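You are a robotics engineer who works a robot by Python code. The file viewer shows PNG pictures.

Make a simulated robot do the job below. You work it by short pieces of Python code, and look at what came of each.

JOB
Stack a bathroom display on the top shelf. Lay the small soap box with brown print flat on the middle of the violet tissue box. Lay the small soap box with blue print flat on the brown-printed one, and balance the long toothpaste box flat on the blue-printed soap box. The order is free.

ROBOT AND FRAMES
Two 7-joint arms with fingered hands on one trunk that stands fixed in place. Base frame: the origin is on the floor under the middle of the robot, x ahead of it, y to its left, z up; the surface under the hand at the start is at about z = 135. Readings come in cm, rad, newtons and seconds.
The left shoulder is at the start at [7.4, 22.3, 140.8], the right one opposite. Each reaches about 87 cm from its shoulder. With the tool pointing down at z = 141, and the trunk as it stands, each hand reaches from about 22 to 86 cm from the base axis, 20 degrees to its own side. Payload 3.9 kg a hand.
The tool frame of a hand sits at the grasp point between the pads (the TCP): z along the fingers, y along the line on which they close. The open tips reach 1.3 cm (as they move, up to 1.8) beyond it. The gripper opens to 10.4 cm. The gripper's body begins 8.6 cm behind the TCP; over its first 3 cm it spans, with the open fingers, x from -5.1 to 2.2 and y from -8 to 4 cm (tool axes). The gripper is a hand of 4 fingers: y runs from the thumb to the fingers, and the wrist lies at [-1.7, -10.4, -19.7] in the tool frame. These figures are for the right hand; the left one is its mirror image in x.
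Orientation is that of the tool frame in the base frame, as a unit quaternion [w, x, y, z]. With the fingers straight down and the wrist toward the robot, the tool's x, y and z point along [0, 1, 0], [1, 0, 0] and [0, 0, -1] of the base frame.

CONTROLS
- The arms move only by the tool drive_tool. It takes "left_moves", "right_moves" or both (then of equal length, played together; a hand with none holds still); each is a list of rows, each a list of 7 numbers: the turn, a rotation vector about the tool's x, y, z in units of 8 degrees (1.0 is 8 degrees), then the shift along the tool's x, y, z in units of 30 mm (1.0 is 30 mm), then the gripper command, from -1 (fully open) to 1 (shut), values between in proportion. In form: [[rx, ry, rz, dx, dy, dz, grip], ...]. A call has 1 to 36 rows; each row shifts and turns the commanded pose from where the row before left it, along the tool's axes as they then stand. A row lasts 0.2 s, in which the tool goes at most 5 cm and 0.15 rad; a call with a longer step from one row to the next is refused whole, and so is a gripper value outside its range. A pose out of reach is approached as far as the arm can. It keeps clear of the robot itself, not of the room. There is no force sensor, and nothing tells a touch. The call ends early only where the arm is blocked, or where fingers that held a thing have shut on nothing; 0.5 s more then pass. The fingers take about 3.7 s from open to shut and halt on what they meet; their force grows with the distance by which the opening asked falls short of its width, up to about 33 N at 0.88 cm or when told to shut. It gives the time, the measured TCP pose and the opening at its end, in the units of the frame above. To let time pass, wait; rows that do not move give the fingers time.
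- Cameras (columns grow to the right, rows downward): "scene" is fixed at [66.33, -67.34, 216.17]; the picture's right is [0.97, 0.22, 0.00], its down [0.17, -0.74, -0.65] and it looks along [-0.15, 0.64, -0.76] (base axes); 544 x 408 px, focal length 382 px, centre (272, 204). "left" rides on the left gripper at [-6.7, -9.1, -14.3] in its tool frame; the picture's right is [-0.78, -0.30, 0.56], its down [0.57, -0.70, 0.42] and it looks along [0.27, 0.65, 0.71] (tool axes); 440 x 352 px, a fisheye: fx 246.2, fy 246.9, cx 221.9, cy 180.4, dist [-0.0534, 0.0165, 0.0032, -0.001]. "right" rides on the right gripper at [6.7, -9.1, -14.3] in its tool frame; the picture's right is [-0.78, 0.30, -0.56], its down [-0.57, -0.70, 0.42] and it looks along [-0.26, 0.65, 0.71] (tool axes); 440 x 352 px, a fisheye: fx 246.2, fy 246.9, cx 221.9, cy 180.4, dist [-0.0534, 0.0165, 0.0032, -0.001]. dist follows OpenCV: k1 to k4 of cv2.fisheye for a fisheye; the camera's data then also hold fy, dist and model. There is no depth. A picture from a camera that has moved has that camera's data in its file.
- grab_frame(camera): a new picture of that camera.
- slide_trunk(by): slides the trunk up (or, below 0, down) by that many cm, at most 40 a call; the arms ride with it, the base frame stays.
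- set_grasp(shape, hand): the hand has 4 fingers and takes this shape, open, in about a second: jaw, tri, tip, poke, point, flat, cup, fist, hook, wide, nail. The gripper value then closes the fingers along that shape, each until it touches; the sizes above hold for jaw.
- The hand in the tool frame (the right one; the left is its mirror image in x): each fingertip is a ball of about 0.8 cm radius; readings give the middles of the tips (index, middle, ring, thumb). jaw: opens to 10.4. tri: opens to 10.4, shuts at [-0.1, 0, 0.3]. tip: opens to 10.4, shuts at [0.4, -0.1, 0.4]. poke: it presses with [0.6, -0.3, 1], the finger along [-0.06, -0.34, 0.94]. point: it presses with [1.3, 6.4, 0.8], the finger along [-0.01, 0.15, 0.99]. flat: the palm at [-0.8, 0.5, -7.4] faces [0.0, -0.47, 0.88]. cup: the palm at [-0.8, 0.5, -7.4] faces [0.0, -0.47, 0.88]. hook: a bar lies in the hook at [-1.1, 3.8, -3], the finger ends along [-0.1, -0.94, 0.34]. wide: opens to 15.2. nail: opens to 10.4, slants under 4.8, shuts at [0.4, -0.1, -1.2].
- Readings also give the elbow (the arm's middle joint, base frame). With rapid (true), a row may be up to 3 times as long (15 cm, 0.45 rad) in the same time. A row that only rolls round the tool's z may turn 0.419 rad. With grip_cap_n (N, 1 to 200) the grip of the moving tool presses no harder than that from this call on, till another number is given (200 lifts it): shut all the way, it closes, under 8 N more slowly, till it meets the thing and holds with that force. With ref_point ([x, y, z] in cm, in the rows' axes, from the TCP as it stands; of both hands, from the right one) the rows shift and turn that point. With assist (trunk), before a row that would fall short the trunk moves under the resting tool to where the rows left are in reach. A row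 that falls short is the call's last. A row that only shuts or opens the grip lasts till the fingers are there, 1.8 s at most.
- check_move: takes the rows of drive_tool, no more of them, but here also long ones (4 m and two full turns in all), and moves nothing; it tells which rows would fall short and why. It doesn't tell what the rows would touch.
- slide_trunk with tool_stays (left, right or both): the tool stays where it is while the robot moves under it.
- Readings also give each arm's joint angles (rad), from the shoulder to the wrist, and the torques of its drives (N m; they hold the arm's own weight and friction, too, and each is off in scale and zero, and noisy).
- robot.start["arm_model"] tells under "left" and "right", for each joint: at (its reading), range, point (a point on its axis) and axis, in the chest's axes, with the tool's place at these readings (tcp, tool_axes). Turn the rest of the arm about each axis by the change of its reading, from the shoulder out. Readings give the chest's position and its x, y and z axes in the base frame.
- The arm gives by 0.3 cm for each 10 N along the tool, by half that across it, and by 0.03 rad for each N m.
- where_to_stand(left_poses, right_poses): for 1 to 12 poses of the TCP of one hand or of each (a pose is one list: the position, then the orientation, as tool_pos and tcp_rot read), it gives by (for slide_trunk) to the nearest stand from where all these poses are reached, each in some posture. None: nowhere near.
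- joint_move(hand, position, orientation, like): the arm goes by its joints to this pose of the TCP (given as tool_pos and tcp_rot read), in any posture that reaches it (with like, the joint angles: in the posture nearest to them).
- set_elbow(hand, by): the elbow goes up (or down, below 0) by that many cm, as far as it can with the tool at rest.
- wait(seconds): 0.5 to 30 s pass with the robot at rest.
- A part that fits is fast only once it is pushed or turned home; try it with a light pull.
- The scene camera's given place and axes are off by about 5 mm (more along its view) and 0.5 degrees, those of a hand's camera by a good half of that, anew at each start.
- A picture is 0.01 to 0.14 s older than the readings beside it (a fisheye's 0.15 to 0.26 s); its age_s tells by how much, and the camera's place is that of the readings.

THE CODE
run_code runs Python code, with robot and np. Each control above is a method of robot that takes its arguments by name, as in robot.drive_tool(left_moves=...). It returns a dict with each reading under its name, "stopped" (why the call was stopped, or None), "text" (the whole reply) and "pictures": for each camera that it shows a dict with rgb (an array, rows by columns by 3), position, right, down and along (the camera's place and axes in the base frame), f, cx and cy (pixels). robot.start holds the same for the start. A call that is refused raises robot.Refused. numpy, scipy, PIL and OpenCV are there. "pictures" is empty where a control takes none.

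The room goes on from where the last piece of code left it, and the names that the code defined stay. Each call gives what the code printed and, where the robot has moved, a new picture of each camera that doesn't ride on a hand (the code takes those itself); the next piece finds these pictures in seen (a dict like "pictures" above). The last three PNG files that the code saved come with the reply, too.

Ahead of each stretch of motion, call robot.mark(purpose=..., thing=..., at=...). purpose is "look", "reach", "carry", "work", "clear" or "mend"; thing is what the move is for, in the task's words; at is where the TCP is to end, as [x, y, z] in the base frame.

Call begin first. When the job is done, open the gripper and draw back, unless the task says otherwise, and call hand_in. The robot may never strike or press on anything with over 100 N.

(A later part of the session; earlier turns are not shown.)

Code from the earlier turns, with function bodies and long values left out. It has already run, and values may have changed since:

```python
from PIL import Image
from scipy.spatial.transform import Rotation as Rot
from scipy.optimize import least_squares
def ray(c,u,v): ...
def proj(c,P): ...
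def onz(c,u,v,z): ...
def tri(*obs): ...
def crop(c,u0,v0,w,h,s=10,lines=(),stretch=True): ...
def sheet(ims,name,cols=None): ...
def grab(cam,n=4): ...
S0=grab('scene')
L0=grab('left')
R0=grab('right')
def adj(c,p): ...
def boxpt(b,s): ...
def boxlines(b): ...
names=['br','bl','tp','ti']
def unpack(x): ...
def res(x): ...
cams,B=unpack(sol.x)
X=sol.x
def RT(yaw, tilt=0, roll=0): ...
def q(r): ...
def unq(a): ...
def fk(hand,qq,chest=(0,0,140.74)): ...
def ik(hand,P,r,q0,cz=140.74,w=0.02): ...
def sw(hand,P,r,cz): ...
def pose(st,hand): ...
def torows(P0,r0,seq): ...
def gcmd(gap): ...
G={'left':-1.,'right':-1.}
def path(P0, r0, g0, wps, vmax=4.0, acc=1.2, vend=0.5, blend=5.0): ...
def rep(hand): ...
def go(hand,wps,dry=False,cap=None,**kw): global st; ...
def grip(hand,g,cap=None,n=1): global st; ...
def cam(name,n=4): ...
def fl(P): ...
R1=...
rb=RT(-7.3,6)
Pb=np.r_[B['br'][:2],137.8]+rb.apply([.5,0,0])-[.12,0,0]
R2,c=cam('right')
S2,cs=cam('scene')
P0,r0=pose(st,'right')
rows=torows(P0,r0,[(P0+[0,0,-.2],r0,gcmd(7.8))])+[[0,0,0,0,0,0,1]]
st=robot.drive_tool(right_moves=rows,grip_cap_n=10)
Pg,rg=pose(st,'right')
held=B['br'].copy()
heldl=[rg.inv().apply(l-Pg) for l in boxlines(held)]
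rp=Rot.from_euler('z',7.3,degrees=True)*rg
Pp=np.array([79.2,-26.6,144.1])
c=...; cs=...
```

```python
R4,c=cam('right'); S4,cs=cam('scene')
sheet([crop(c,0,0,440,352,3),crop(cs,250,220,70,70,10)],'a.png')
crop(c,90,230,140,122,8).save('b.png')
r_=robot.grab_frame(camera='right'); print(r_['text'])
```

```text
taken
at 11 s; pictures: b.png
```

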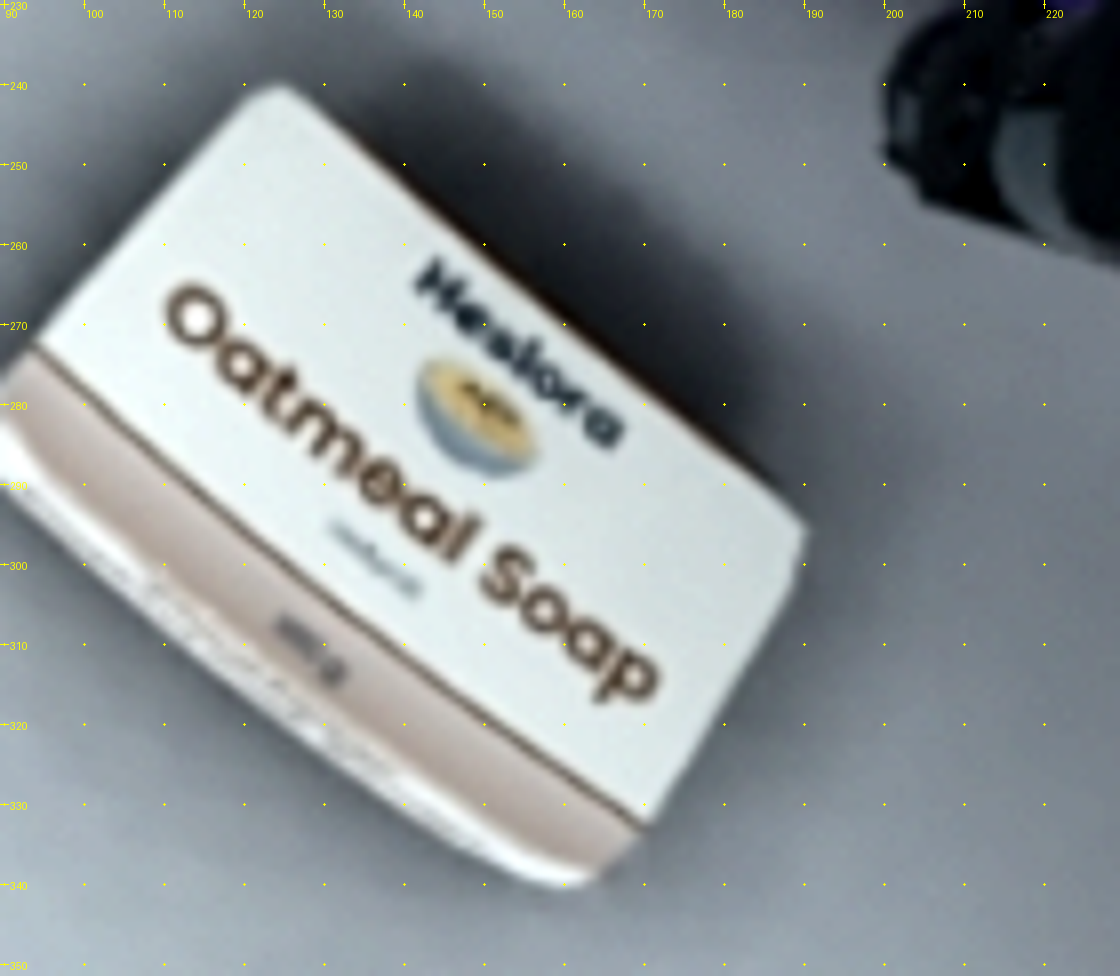

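```python
sheet([crop(c,70,130,230,222,4),crop(cs,250,220,70,70,12)],'a.png')
for u,v in [(123,238),(191,295),(164,340),(87.5,280)]: print(onz(c,u,v,138.46))
cR0=cams['R']; cR1=adj(R1,X[12:18]); cR2=adj(R2,X[12:18])
print(tri((cR0,109.3,234),(cR1,189,241.5),(cams['S'],254.7,224.7)))
print('O',tri((cR0,90,228),(cR1,154.3,235.3),(cR2,197,205.8)))
print('O',tri((cR1,154.3,235.3),(cR2,197,205.8)))
print('stripe',tri((cR0,79.5,229.8),(cR1,134,243.3),(cR2,173.3,214.8),(cams['S'],249.8,209)))
sheet([crop(cR1,110,190,120,120,7),crop(cR2,140,160,120,120,7)],'b.png')
```

```text
[ 61.21  -11.658 138.46 ]
[ 58.877 -20.189 138.46 ]
[ 53.354 -18.693 138.46 ]
[ 55.712 -10.246 138.46 ]
(array([ 48.87,  -9.43, 138.6 ]), [0.05, 0.15, 0.12])
O (array([ 47.6 ,  -6.06, 138.87]), [0.08, 0.04, 0.06])
O (array([ 47.78,  -6.2 , 138.55]), [0.01, 0.01])
stripe (array([ 46.28,  -4.67, 138.62]), [0.08, 0.1, 0.11, 0.13])
at 11 s; pictures: a.png, b.png
```

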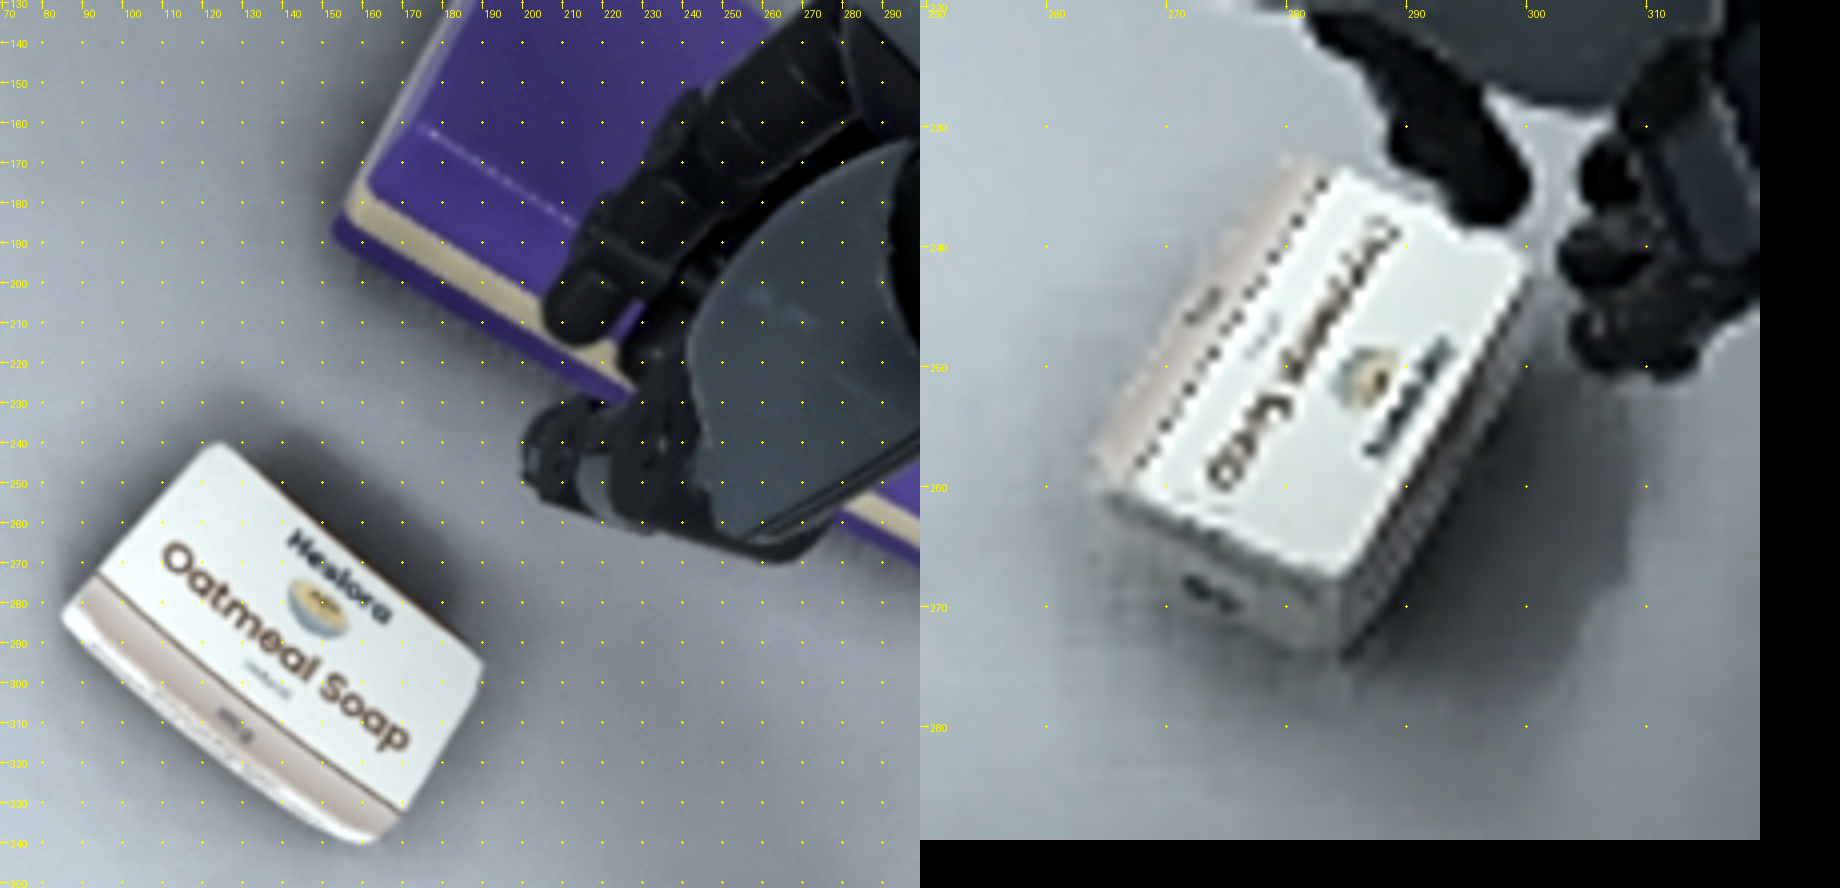

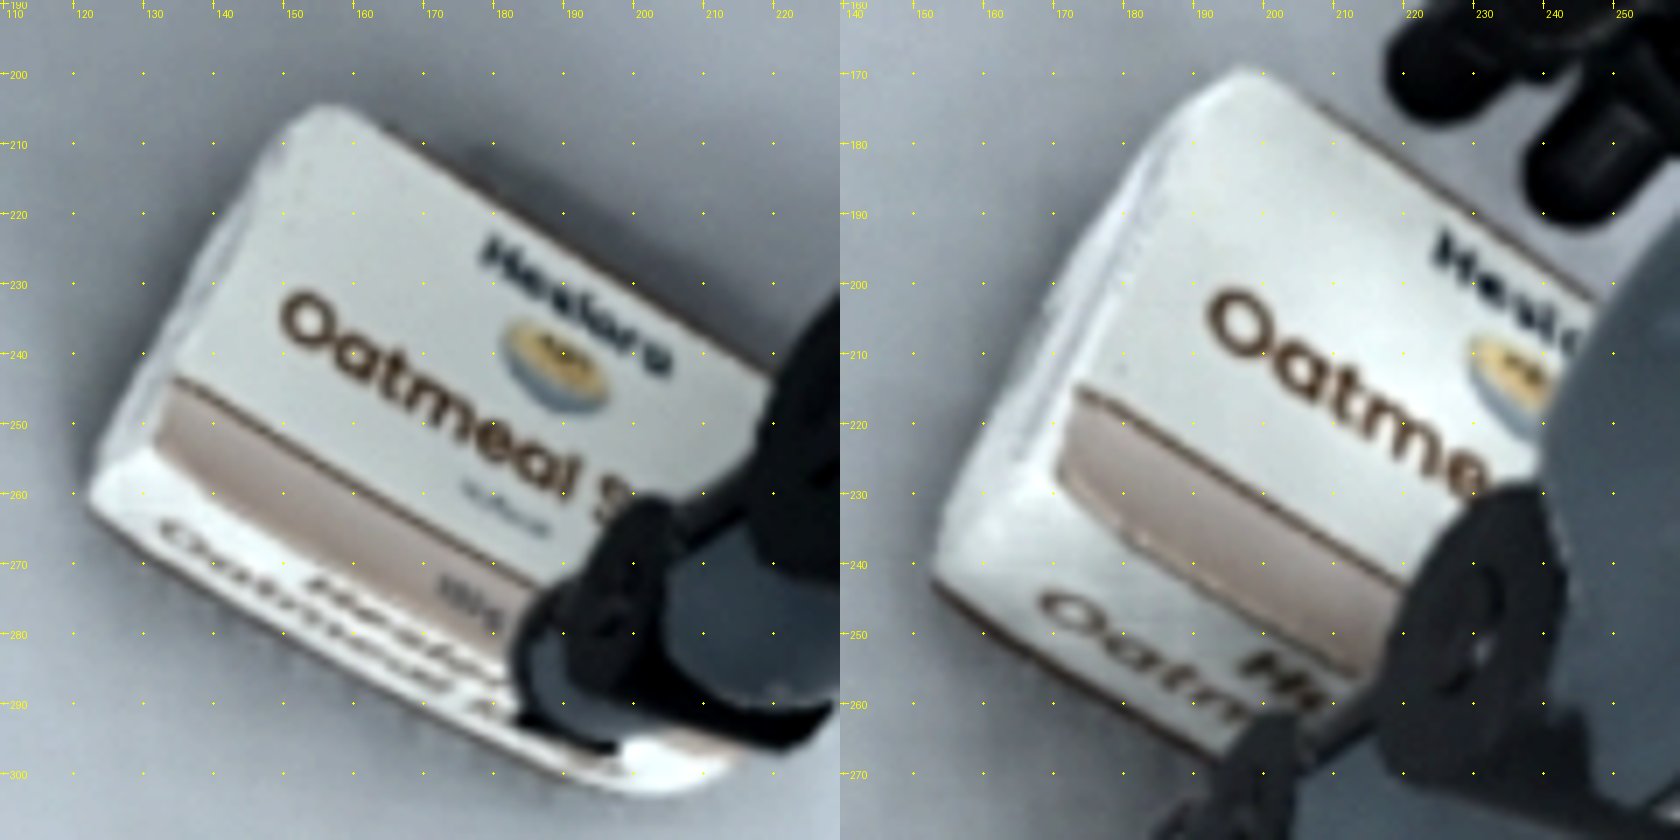

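```python
def ball(P,c,r=.8):
    d=P-c['position'];d/=np.linalg.norm(d);a=np.cross(d,[0,0,1.]);a/=np.linalg.norm(a);b=np.cross(d,a)
    t=np.linspace(0,2*np.pi,25)[:,None];return P+r*(np.cos(t)*a+np.sin(t)*b)
tips2=np.array([[52.77, -8.17, 137.73], [52.55, -10.39, 137.71], [52.09, -12.67, 138.14], [42.67, -7.97, 136.81]])
cs2=adj(S2,X[:6])
sheet([crop(cR2,160,140,130,170,6,[ball(t,cR2) for t in tips2]),crop(cs2,220,190,64,64,12,[ball(t,cs2) for t in tips2])],'a.png')
P0,r0=pose(st,'right')
for P in ([79.3,-26.6,143.6],[79.0,-26.6,145.3],[79.3,-26.6,146.8],[78.8,-26.6,148.5],[79.3,-26.6,150.3],[78.8,-26.6,152]):
    print(P,[(t,robot.check_move(right_moves=torows(P0,r0,[(P,RT(0,t),1)]))['text'][:9]) for t in (0,2,3,4,5,6,8)])
```

```text
[79.3, -26.6, 143.6] [(0, 'every row'), (2, 'every row'), (3, 'every row'), (4, 'every row'), (5, 'every row'), (6, 'every row'), (8, 'every row')]
[79.0, -26.6, 145.3] [(0, 'every row'), (2, 'every row'), (3, 'every row'), (4, 'every row'), (5, 'every row'), (6, 'every row'), (8, 'every row')]
[79.3, -26.6, 146.8] [(0, 'every row'), (2, 'every row'), (3, 'every row'), (4, 'every row'), (5, 'every row'), (6, 'every row'), (8, 'every row')]
[78.8, -26.6, 148.5] [(0, 'every row'), (2, 'every row'), (3, 'every row'), (4, 'every row'), (5, 'every row'), (6, 'every row'), (8, 'every row')]
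[79.3, -26.6, 150.3] [(0, 'every row'), (2, 'every row'), (3, 'every row'), (4, 'every row'), (5, 'every row'), (6, 'every row'), (8, 'every row')]
[78.8, -26.6, 152] [(0, 'every row'), (2, 'every row'), (3, 'every row'), (4, 'every row'), (5, 'every row'), (6, 'every row'), (8, 'every row')]
at 11 s; pictures: scene, a.png
```

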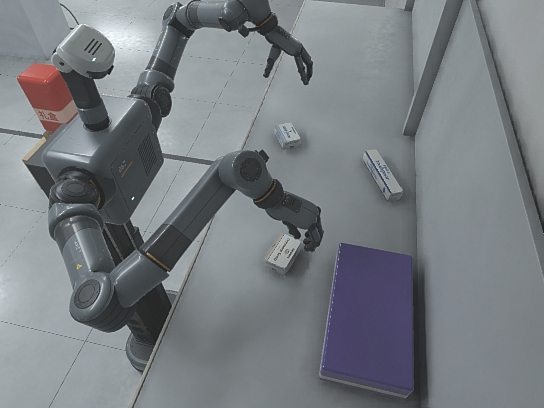

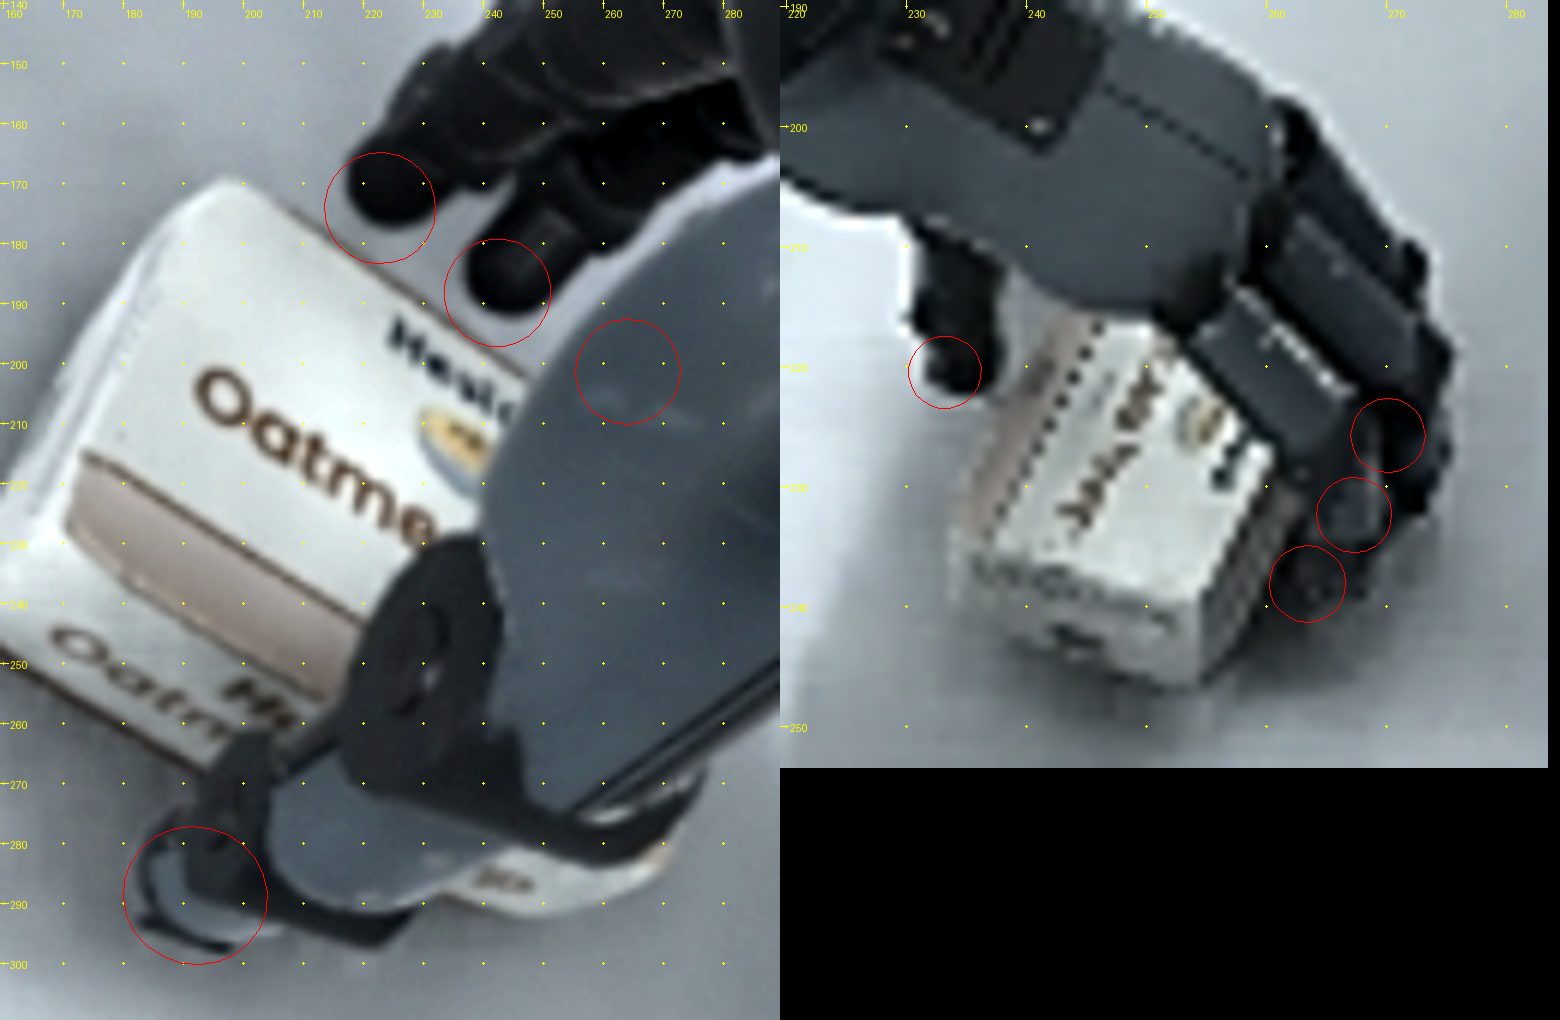

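```python
print(robot.check_move(right_moves=torows(P0,r0,[([78.8,-26.6,152],RT(0,0),1)]))['text'])
for P in ([79.0,-26.6,143.3],[78.8,-26.6,145.],[79.0,-26.6,146.5],[78.5,-26.6,148.2],[79.0,-26.6,150.],[78.5,-26.6,152]):
    print(P,[(t,robot.where_to_stand(right_poses=[P+q(RT(0,t))])['text'][4:],round(float(sw('right',P,RT(0,t),148.3)),1)) for t in (0,2,3,4,5,6,8)])
Pl,rl=pose(robot.start,'left'); tl=Pl+rl.apply(robot.start['left_fingertips'])
Pr,rr=pose(robot.start,'right'); tr=Pr+rr.apply(robot.start['right_fingertips'])
print(proj(L0,tl),proj(R0,tr),proj(S0,tl),proj(S0,tr))
sheet([crop(L0,170,135,100,185,5,[ball(t,L0) for t in tl]),crop(R0,170,135,100,185,5,[ball(t,R0) for t in tr]),crop(cams['S'],185,55,140,135,5,[ball(t,cams['S']) for t in np.r_[tl,tr]])],'a.png')
Image.open('a.png').resize((1890,832)).save('a.png')
```

```text
every row is in reach
right fingertips at the last pose, as now bent (base frame): [[79.4, -26.0, 151.5], [79.5, -27.8, 151.6], [80.1, -29.8, 151.9], [77.3, -26.7, 151.7]]
[79.0, -26.6, 143.3] [(0, 'None', 63.2), (2, '0.0', 62.5), (3, '0.0', 62.1), (4, '0.0', 61.7), (5, '0.0', 61.4), (6, '0.0', 61.0), (8, '0.0', 60.3)]
[78.8, -26.6, 145.0] [(0, 'None', 63.5), (2, '0.0', 62.7), (3, '0.0', 62.3), (4, '0.0', 62.0), (5, '0.0', 61.6), (6, '0.0', 61.2), (8, '0.0', 60.5)]
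[79.0, -26.6, 146.5] [(0, 'None', 64.0), (2, 'None', 63.3), (3, '0.0', 62.9), (4, '0.0', 62.5), (5, '0.0', 62.2), (6, '0.0', 61.8), (8, '0.0', 61.1)]
[78.5, -26.6, 148.2] [(0, 'None', 64.1), (2, 'None', 63.3), (3, '0.0', 62.9), (4, '0.0', 62.6), (5, '0.0', 62.2), (6, '0.0', 61.8), (8, '0.0', 61.1)]
[79.0, -26.6, 150.0] [(0, 'None', 65.1), (2, 'None', 64.3), (3, 'None', 64.0), (4, 'None', 63.6), (5, 'None', 63.2), (6, '0.0', 62.8), (8, '0.0', 62.1)]
[78.5, -26.6, 152] [(0, 'None', 65.3), (2, 'None', 64.6), (3, 'None', 64.2), (4, 'None', 63.8), (5, 'None', 63.4), (6, '0.0', 63.0), (8, '0.0', 62.3)]
[[214.45  167.273]
 [194.999 182.201]
 [173.775 194.073]
 [249.973 302.825]] [[229.031 164.006]
 [247.748 178.753]
 [268.669 192.217]
 [191.643 299.773]] [[305.131  80.865]
 [306.558  76.664]
 [308.548  71.43 ]
 [265.598  72.88 ]] [[259.323 159.419]
 [256.887 167.889]
 [253.178 174.888]
 [198.897 153.445]]
at 11 s; pictures: scene, a.png
```

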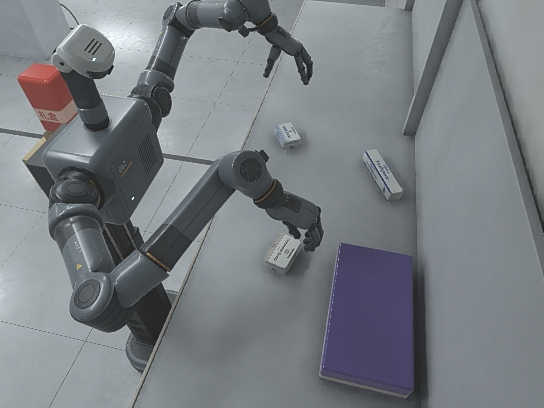

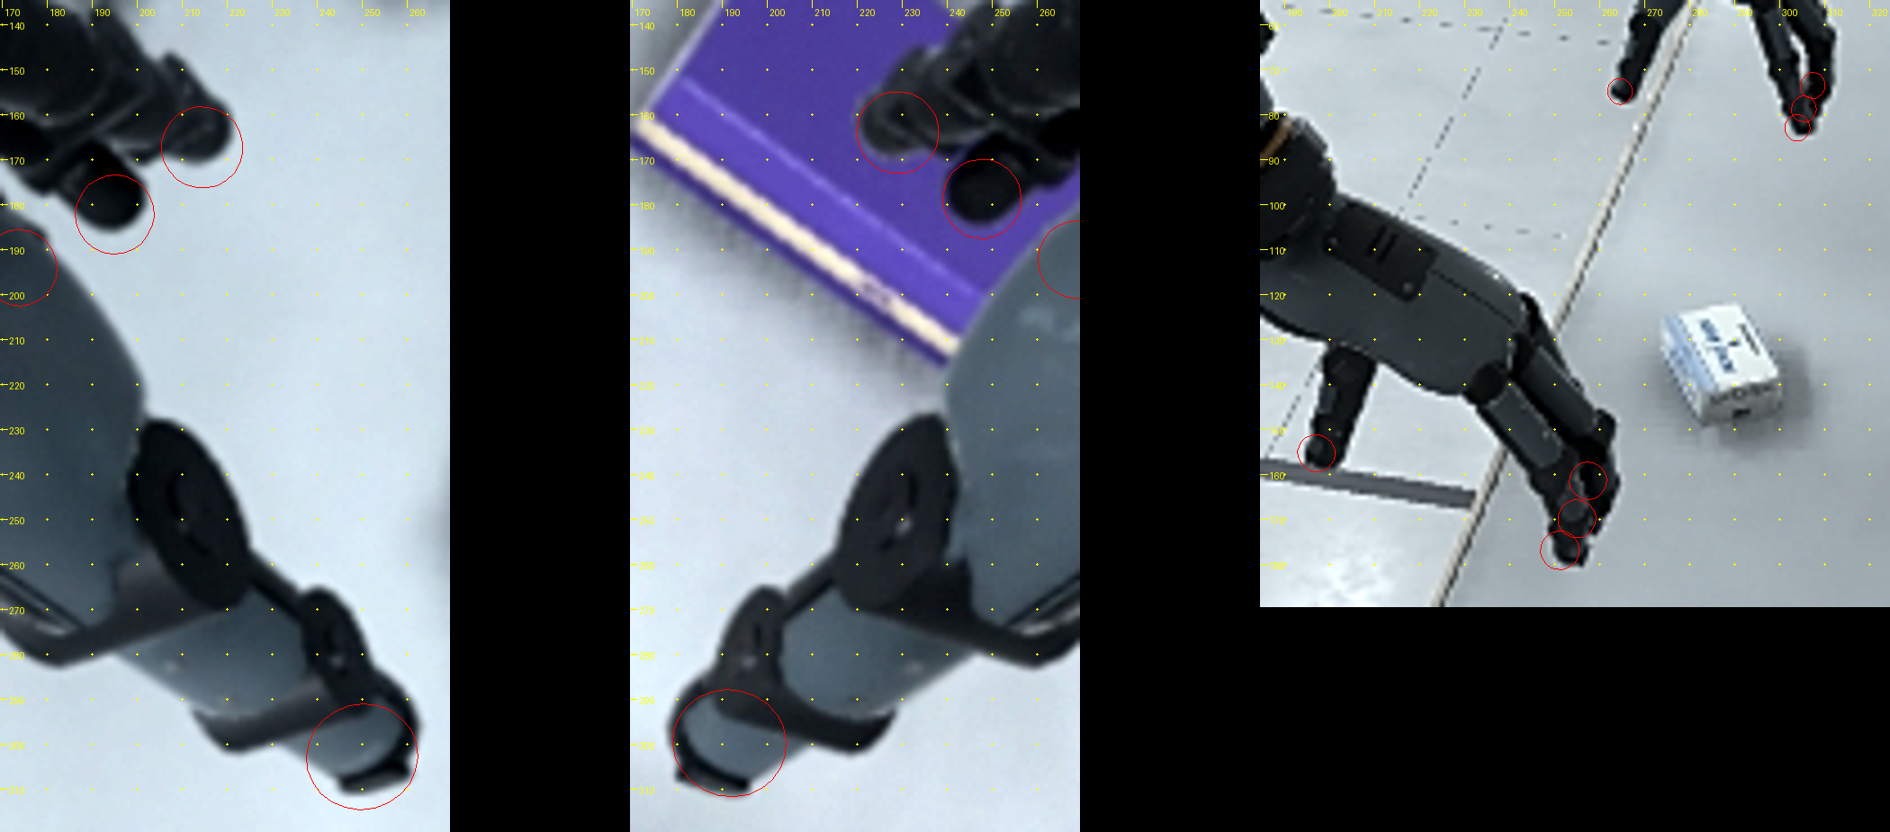

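```python
fixed=[(1,L0,tl[0],213.3,163.5),(1,L0,tl[1],194.3,178.6),(1,L0,tl[3],250.5,299.5),(2,R0,tr[0],228,162),(2,R0,tr[1],247.3,177),(2,R0,tr[3],190.7,299.3),
(2,R2,tips2[0],224.7,170),(2,R2,tips2[1],244.7,184.3),(0,S2,tips2[3],234.3,219.6),(0,S0,tr[3],198.5,154.7),(0,S0,tr[2],253.3,176.3),(0,S0,tl[3],265.3,74.5),(0,S0,tl[0],305.2,81.7)]
feats=[[(2,R0,109.3,234),(2,R1,189,241.7),(0,S0,254.7,224.7)],
[(2,R0,90,228),(2,R1,153.5,235.2),(2,R2,196.5,205.7)],
[(2,R0,79.5,229.8),(2,R1,134,243.3),(2,R2,173.3,214.8),(0,S0,249.8,209)],
[(2,R4,149,281.5),(0,S4,286.8,251)]]
def res2(x):
    r=[res(x[:43])]
    for i,c,P,u,v in fixed: r.append((proj(adj(c,x[6*i:6*i+6]),P)[0]-(u,v))/(1.5 if i else .7))
    for k,f in enumerate(feats):
        for i,c,u,v in f: r.append((proj(adj(c,x[6*i:6*i+6]),np.r_[x[43+2*k:45+2*k],x[18]+x[24]+.05])[0]-(u,v))/(1. if i else .6))
    return np.concatenate(r)
sol=least_squares(res2,np.r_[X[:43],48.9,-9.4,47.7,-6.1,46.3,-4.7,58,-15.5]); X=sol.x; cams,B=unpack(X)
print(sol.x[:18].reshape(3,6),np.sqrt(np.mean(sol.fun**2)))
for n in names: print(n,B[n],np.degrees(B[n][3]))
c=adj(R4,X[12:18]);cs=adj(S4,X[:6])
def fitbox(b0,ob,free=(0,1,3)):
    def mk(p):
        b=np.array(b0,float); b[list(free)]=p; return b
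    s=least_squares(lambda p:np.concatenate([proj(c,boxpt(mk(p),k))[0]-(u,v) for k,c,u,v in ob]),np.array(b0)[list(free)])
    print('rms',np.sqrt(np.mean(s.fun**2)),mk(s.x),np.degrees(mk(s.x)[3])); return mk(s.x)
b0=B['br'].copy(); b0[:2]=57.3,-15.2
br=fitbox(b0,[((1,1,1),c,123,238),((1,-1,1),c,191,295),((-1,-1,1),c,164,340),((-1,1,1),c,87,280),((1,-1,1),cs,284.5,267.7),((-1,-1,1),cs,263,259),((-1,1,1),cs,280.5,231.7),((1,1,1),cs,300.5,240.7)])
sheet([crop(c,70,130,230,222,4,boxlines(br)+boxlines(B['ti'])),crop(cs,250,220,70,70,12,boxlines(br))],'a.png')
```

```text
[[-0.099 -0.063  0.129  0.003  0.002 -0.002]
 [ 0.046  0.276  0.037 -0.002  0.002  0.004]
 [ 0.035  0.197  0.198 -0.004 -0.002  0.001]] 0.592362685727456
br [ 47.508  -9.334 135.12   -0.128   5.778   8.725   3.337] -7.332439675015331
bl [ 49.271  29.764 135.12    0.544   5.857   8.924   3.149] 31.18215876345496
tp [ 79.851  18.247 135.12    0.466   3.98   17.887   3.707] 26.70032143911437
ti [ 78.705 -27.265 135.12   -0.004  16.694  29.764   6.607] -0.24806112116991827
rms 0.47878302731241645 [ 57.185 -15.221 135.12   -0.265   5.778   8.725   3.337] -15.175726814159086
at 11 s; pictures: a.png
```

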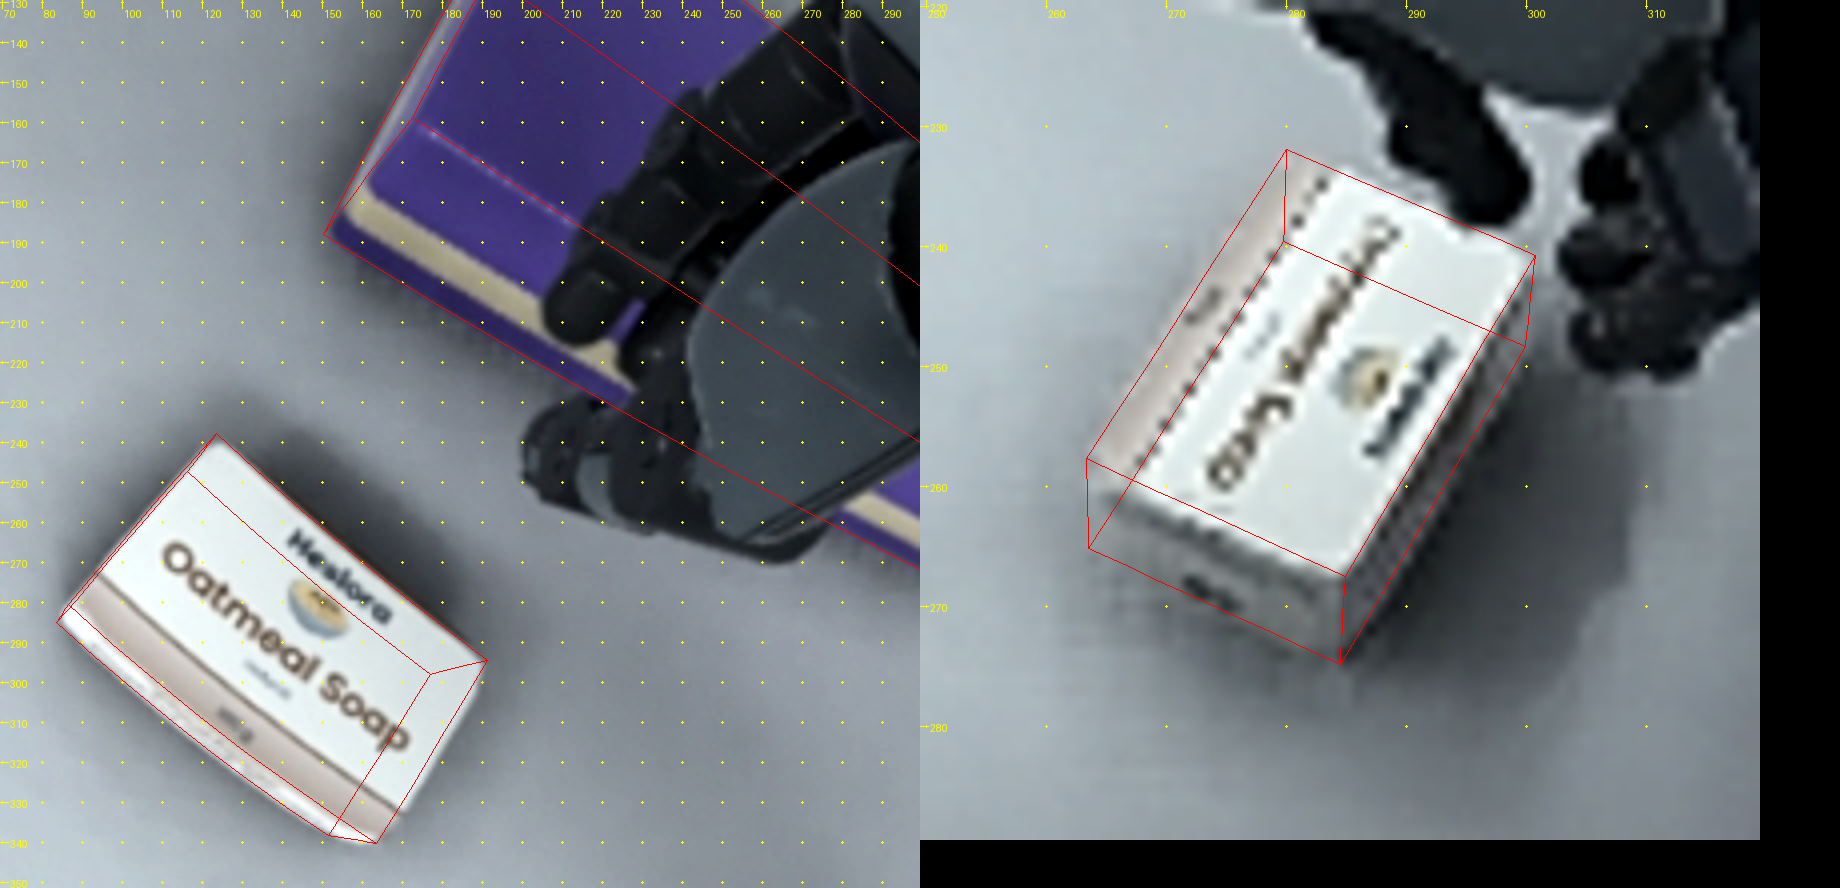

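```python
rb=RT(np.degrees(br[3]),2)
Pb=np.r_[br[:2],136.7]+rb.apply([.5,0,0])
robot.mark(purpose='mend',thing='small soap box with brown print',at=fl(Pb))
G['right']=gcmd(8.2)
ok=go('right',[(Pb+[0,0,5],rb,gcmd(8.2))],vmax=1.2,acc=.8)
if st['right_finger_gap']<7.8: grip('right',gcmd(8.2))
if ok and st['right_finger_gap']>7.6:
    go('right',[(Pb,rb,gcmd(8.2))],vmax=1.4,acc=.8,vend=.3)
R5,c=cam('right'); S5,cs=cam('scene')
sheet([crop(c,110,130,200,200,5,boxlines(br)),crop(cs,235,200,90,90,10,boxlines(br))],'a.png')
```

```text
8 rows
t 12.9 stopped None pos [ 57.38 -14.81 141.57] gap 8.38 ytr [-15.041  -2.154  -0.206]
 joints [1.199, 1.119, -0.86, 2.154, 0.993, -1.719, 1.415] elbow [29.48, -42.88, 149.54] chest [-0.01, -0.04, 148.38]
 torq [15.88, 2.97, 9.78, 1.49, -1.34, 0.07, -0.09]
 tips [[1.17, 4.74, 0.41], [-1.08, 4.92, 0.42], [-3.43, 4.9, 0.13], [0.0, -5.03, 0.31]] base [[62.27, -14.91, 141.33], [61.86, -17.13, 141.34], [61.22, -19.39, 141.64], [52.54, -13.51, 141.07]]
6 rows
t 14.4 stopped None pos [ 57.28 -14.58 136.73] gap 8.38 ytr [-14.957  -2.019   0.183]
 joints [1.107, 1.119, -0.911, 2.189, 0.895, -1.655, 1.456] elbow [28.95, -43.16, 147.5] chest [-0.0, -0.04, 148.38]
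 torq [15.73, 3.71, 9.59, 2.28, -1.38, -0.01, -0.06]
 tips [[1.17, 4.74, 0.41], [-1.08, 4.92, 0.42], [-3.43, 4.9, 0.13], [0.0, -5.03, 0.31]] base [[62.17, -14.67, 136.49], [61.77, -16.89, 136.48], [61.13, -19.16, 136.76], [52.43, -13.28, 136.24]]
at 14 s; pictures: scene, a.png
```

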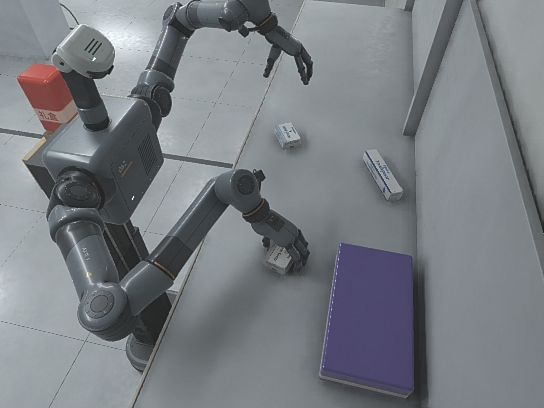

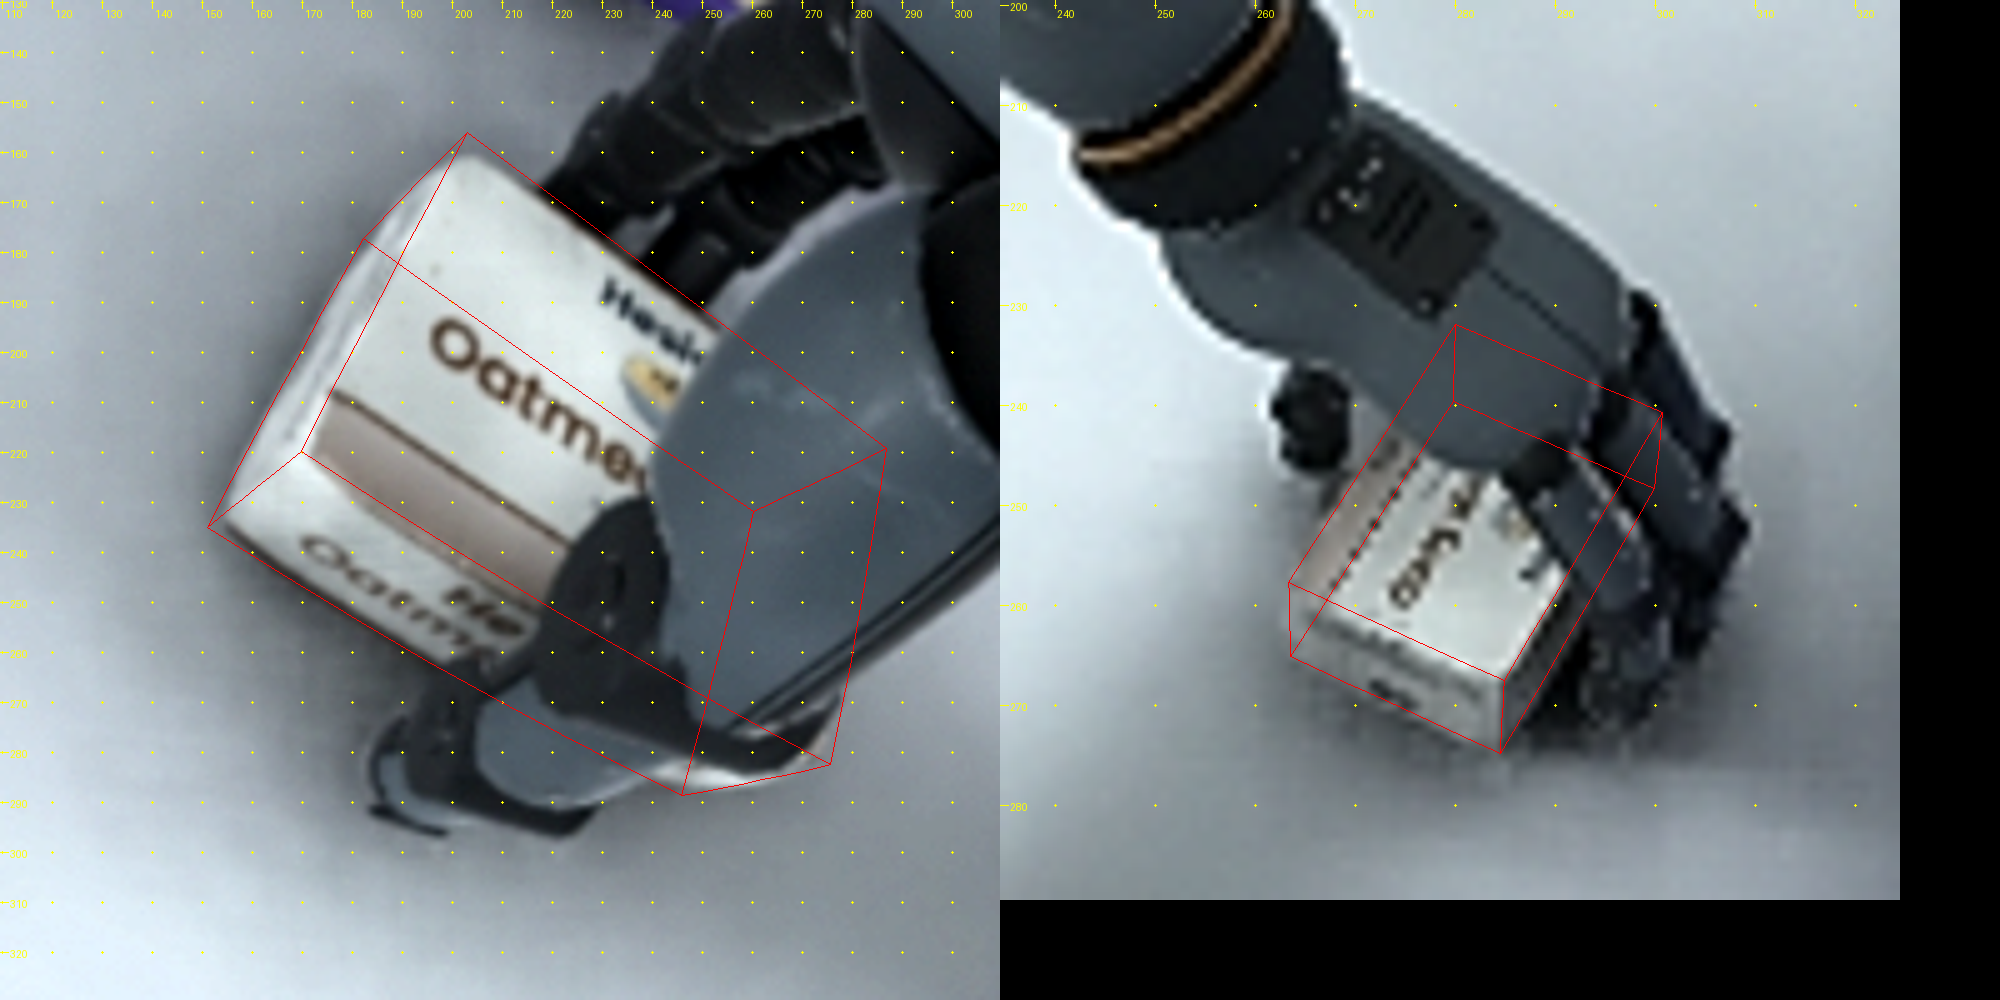

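```python
grip('right',1,cap=18)
R6,c6=cam('right',2)
Pg,rg=pose(st,'right')
heldl=[rg.inv().apply(l-Pg) for l in boxlines(br)]
Pp=np.array([78.9,-26.65,143.35])
robot.mark(purpose='carry',thing='small soap box with brown print',at=fl(Pp))
if 5.2<st['right_finger_gap']<6.4:
    go('right',[(Pg+[0,0,2.5],rg,1)],vmax=1.0,acc=.7,vend=.7)
R7,c=cam('right',2)
P,r=pose(st,'right')
sheet([crop(c6,130,130,180,180,5,boxlines(br)),crop(c,130,130,180,180,5,[P+r.apply(l) for l in heldl])],'a.png')
```

```text
t 16.5 stopped None pos [ 57.32 -14.63 136.71] gap 5.49 ytr [-15.118  -2.018   0.186]
 joints [1.107, 1.119, -0.911, 2.187, 0.894, -1.655, 1.457] elbow [28.61, -43.16, 147.41] chest [-0.0, -0.06, 148.38]
 torq [15.99, 2.84, 9.54, 2.14, -1.26, 0.01, -0.03]
 tips [[1.01, 3.3, 0.42], [-1.12, 3.22, 0.43], [-3.28, 3.24, 0.02], [-0.01, -4.01, 0.36]] base [[60.78, -14.52, 136.41], [60.15, -16.55, 136.39], [59.59, -18.64, 136.79], [53.46, -13.6, 136.21]]
4 rows
t 17.8 stopped None pos [ 57.24 -14.81 139.33] gap 5.49 ytr [-14.957  -2.019   0.183]
 joints [1.159, 1.129, -0.888, 2.176, 0.956, -1.681, 1.44] elbow [29.17, -42.81, 148.83] chest [0.01, -0.06, 148.33]
 torq [16.16, 4.01, 10.51, 2.19, -1.42, -0.11, 0.01]
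 tips [[1.07, 3.3, 0.39], [-1.12, 3.22, 0.43], [-3.14, 3.22, 0.05], [-0.01, -4.01, 0.36]] base [[60.72, -14.63, 139.06], [60.08, -16.73, 139.01], [59.54, -18.67, 139.38], [53.38, -13.79, 138.83]]
at 18 s; pictures: scene, a.png
```

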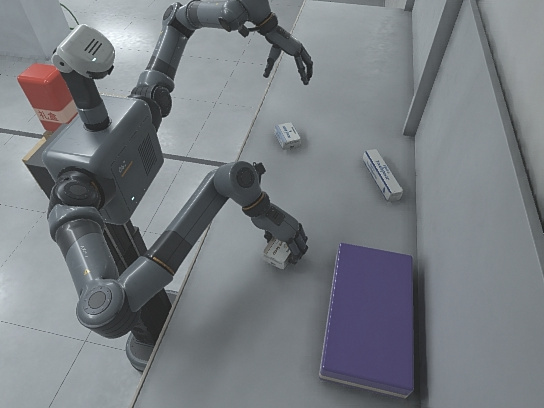

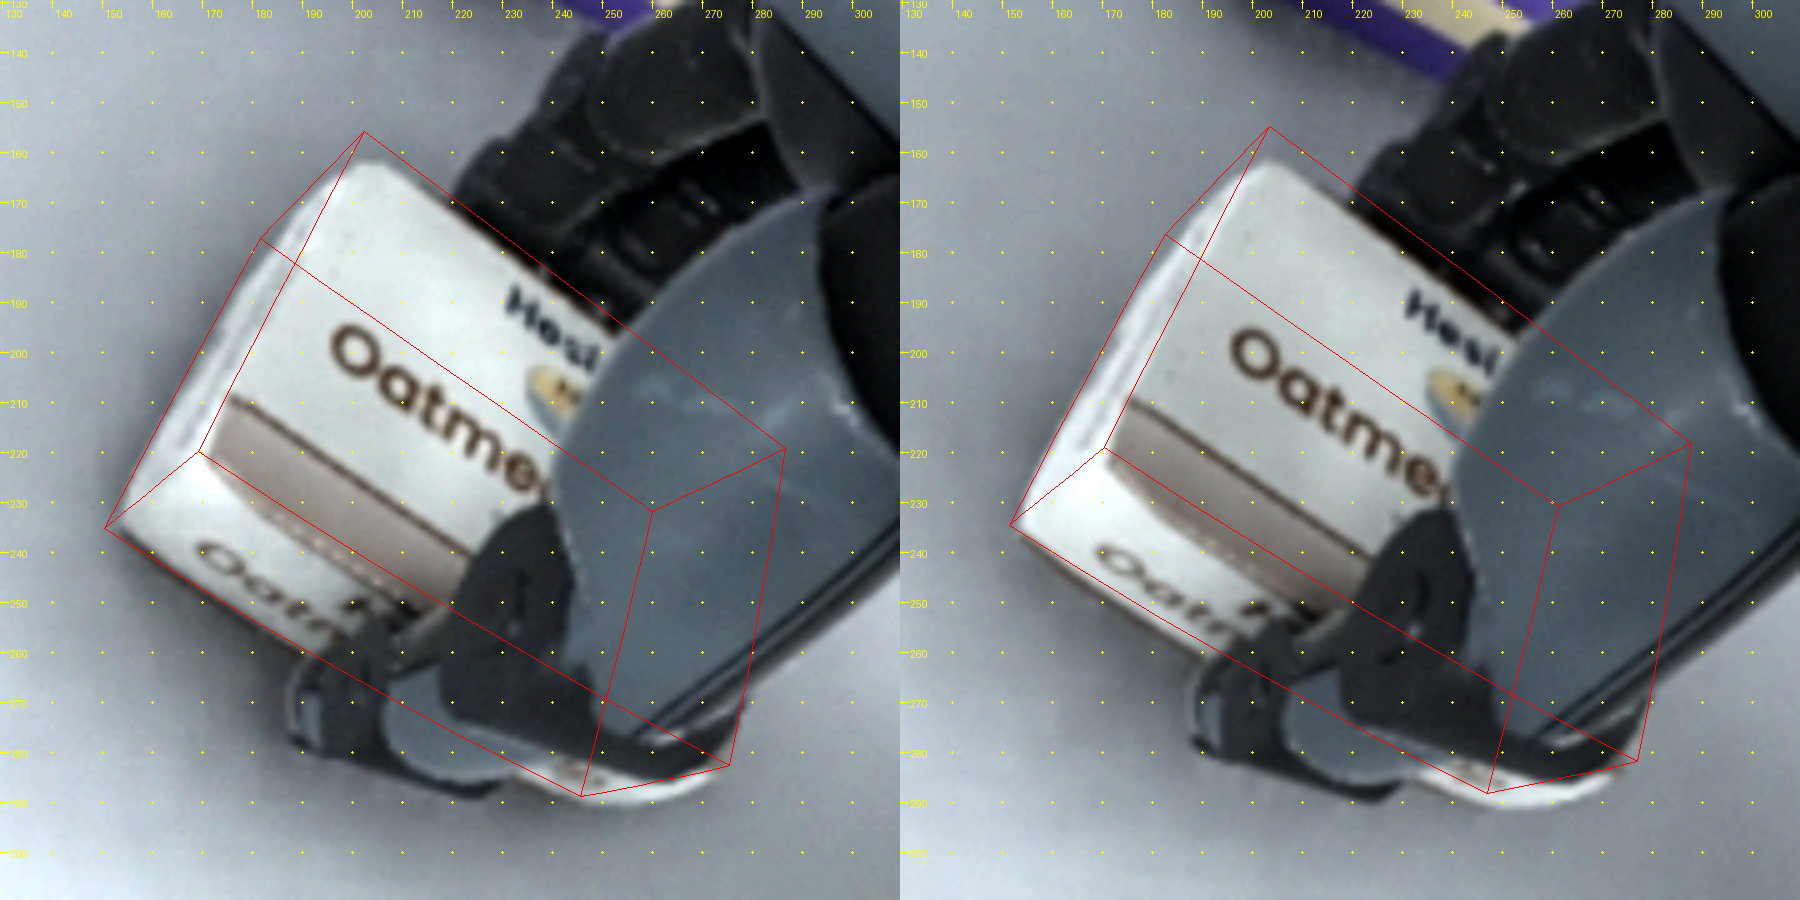

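```python
rp=RT(0,2.3)
if go('right',[(Pg+[1.5,-.5,9.5],Rot.from_euler('z',2,degrees=True)*rg,1),(Pp+[-4,1.5,3.2],rp,1),(Pp+[0,0,1.5],rp,1)],blend=5,vmax=3.2,acc=.9):
    R8,c=cam('right',2); S8,cs=cam('scene',2)
    P,r=pose(st,'right'); ls=boxlines(B['ti'])+[P+r.apply(l) for l in heldl]
    sheet([crop(c,0,0,440,352,3,ls),crop(cs,290,220,150,188,5,ls)],'a.png')
    im=Image.open('a.png'); im.resize((2000,int(im.height*2000/im.width))).save('a.png')
```

```text
13 rows
t 20.9 stopped None pos [ 78.99 -26.72 144.8 ] gap 5.49 ytr [-0.647 -2.35  -0.068]
 joints [1.426, 0.834, -0.888, 1.03, 1.107, -1.271, 0.466] elbow [35.25, -34.61, 152.03] chest [0.17, -0.01, 148.45]
 torq [22.77, 5.56, 8.25, 4.18, -1.18, 0.72, -0.01]
 tips [[1.07, 3.3, 0.39], [-1.12, 3.22, 0.43], [-3.14, 3.22, 0.05], [-0.01, -4.01, 0.36]] base [[82.32, -25.69, 144.54], [82.21, -27.88, 144.5], [82.17, -29.9, 144.89], [75.0, -26.69, 144.28]]
at 21 s; pictures: scene, a.png
```

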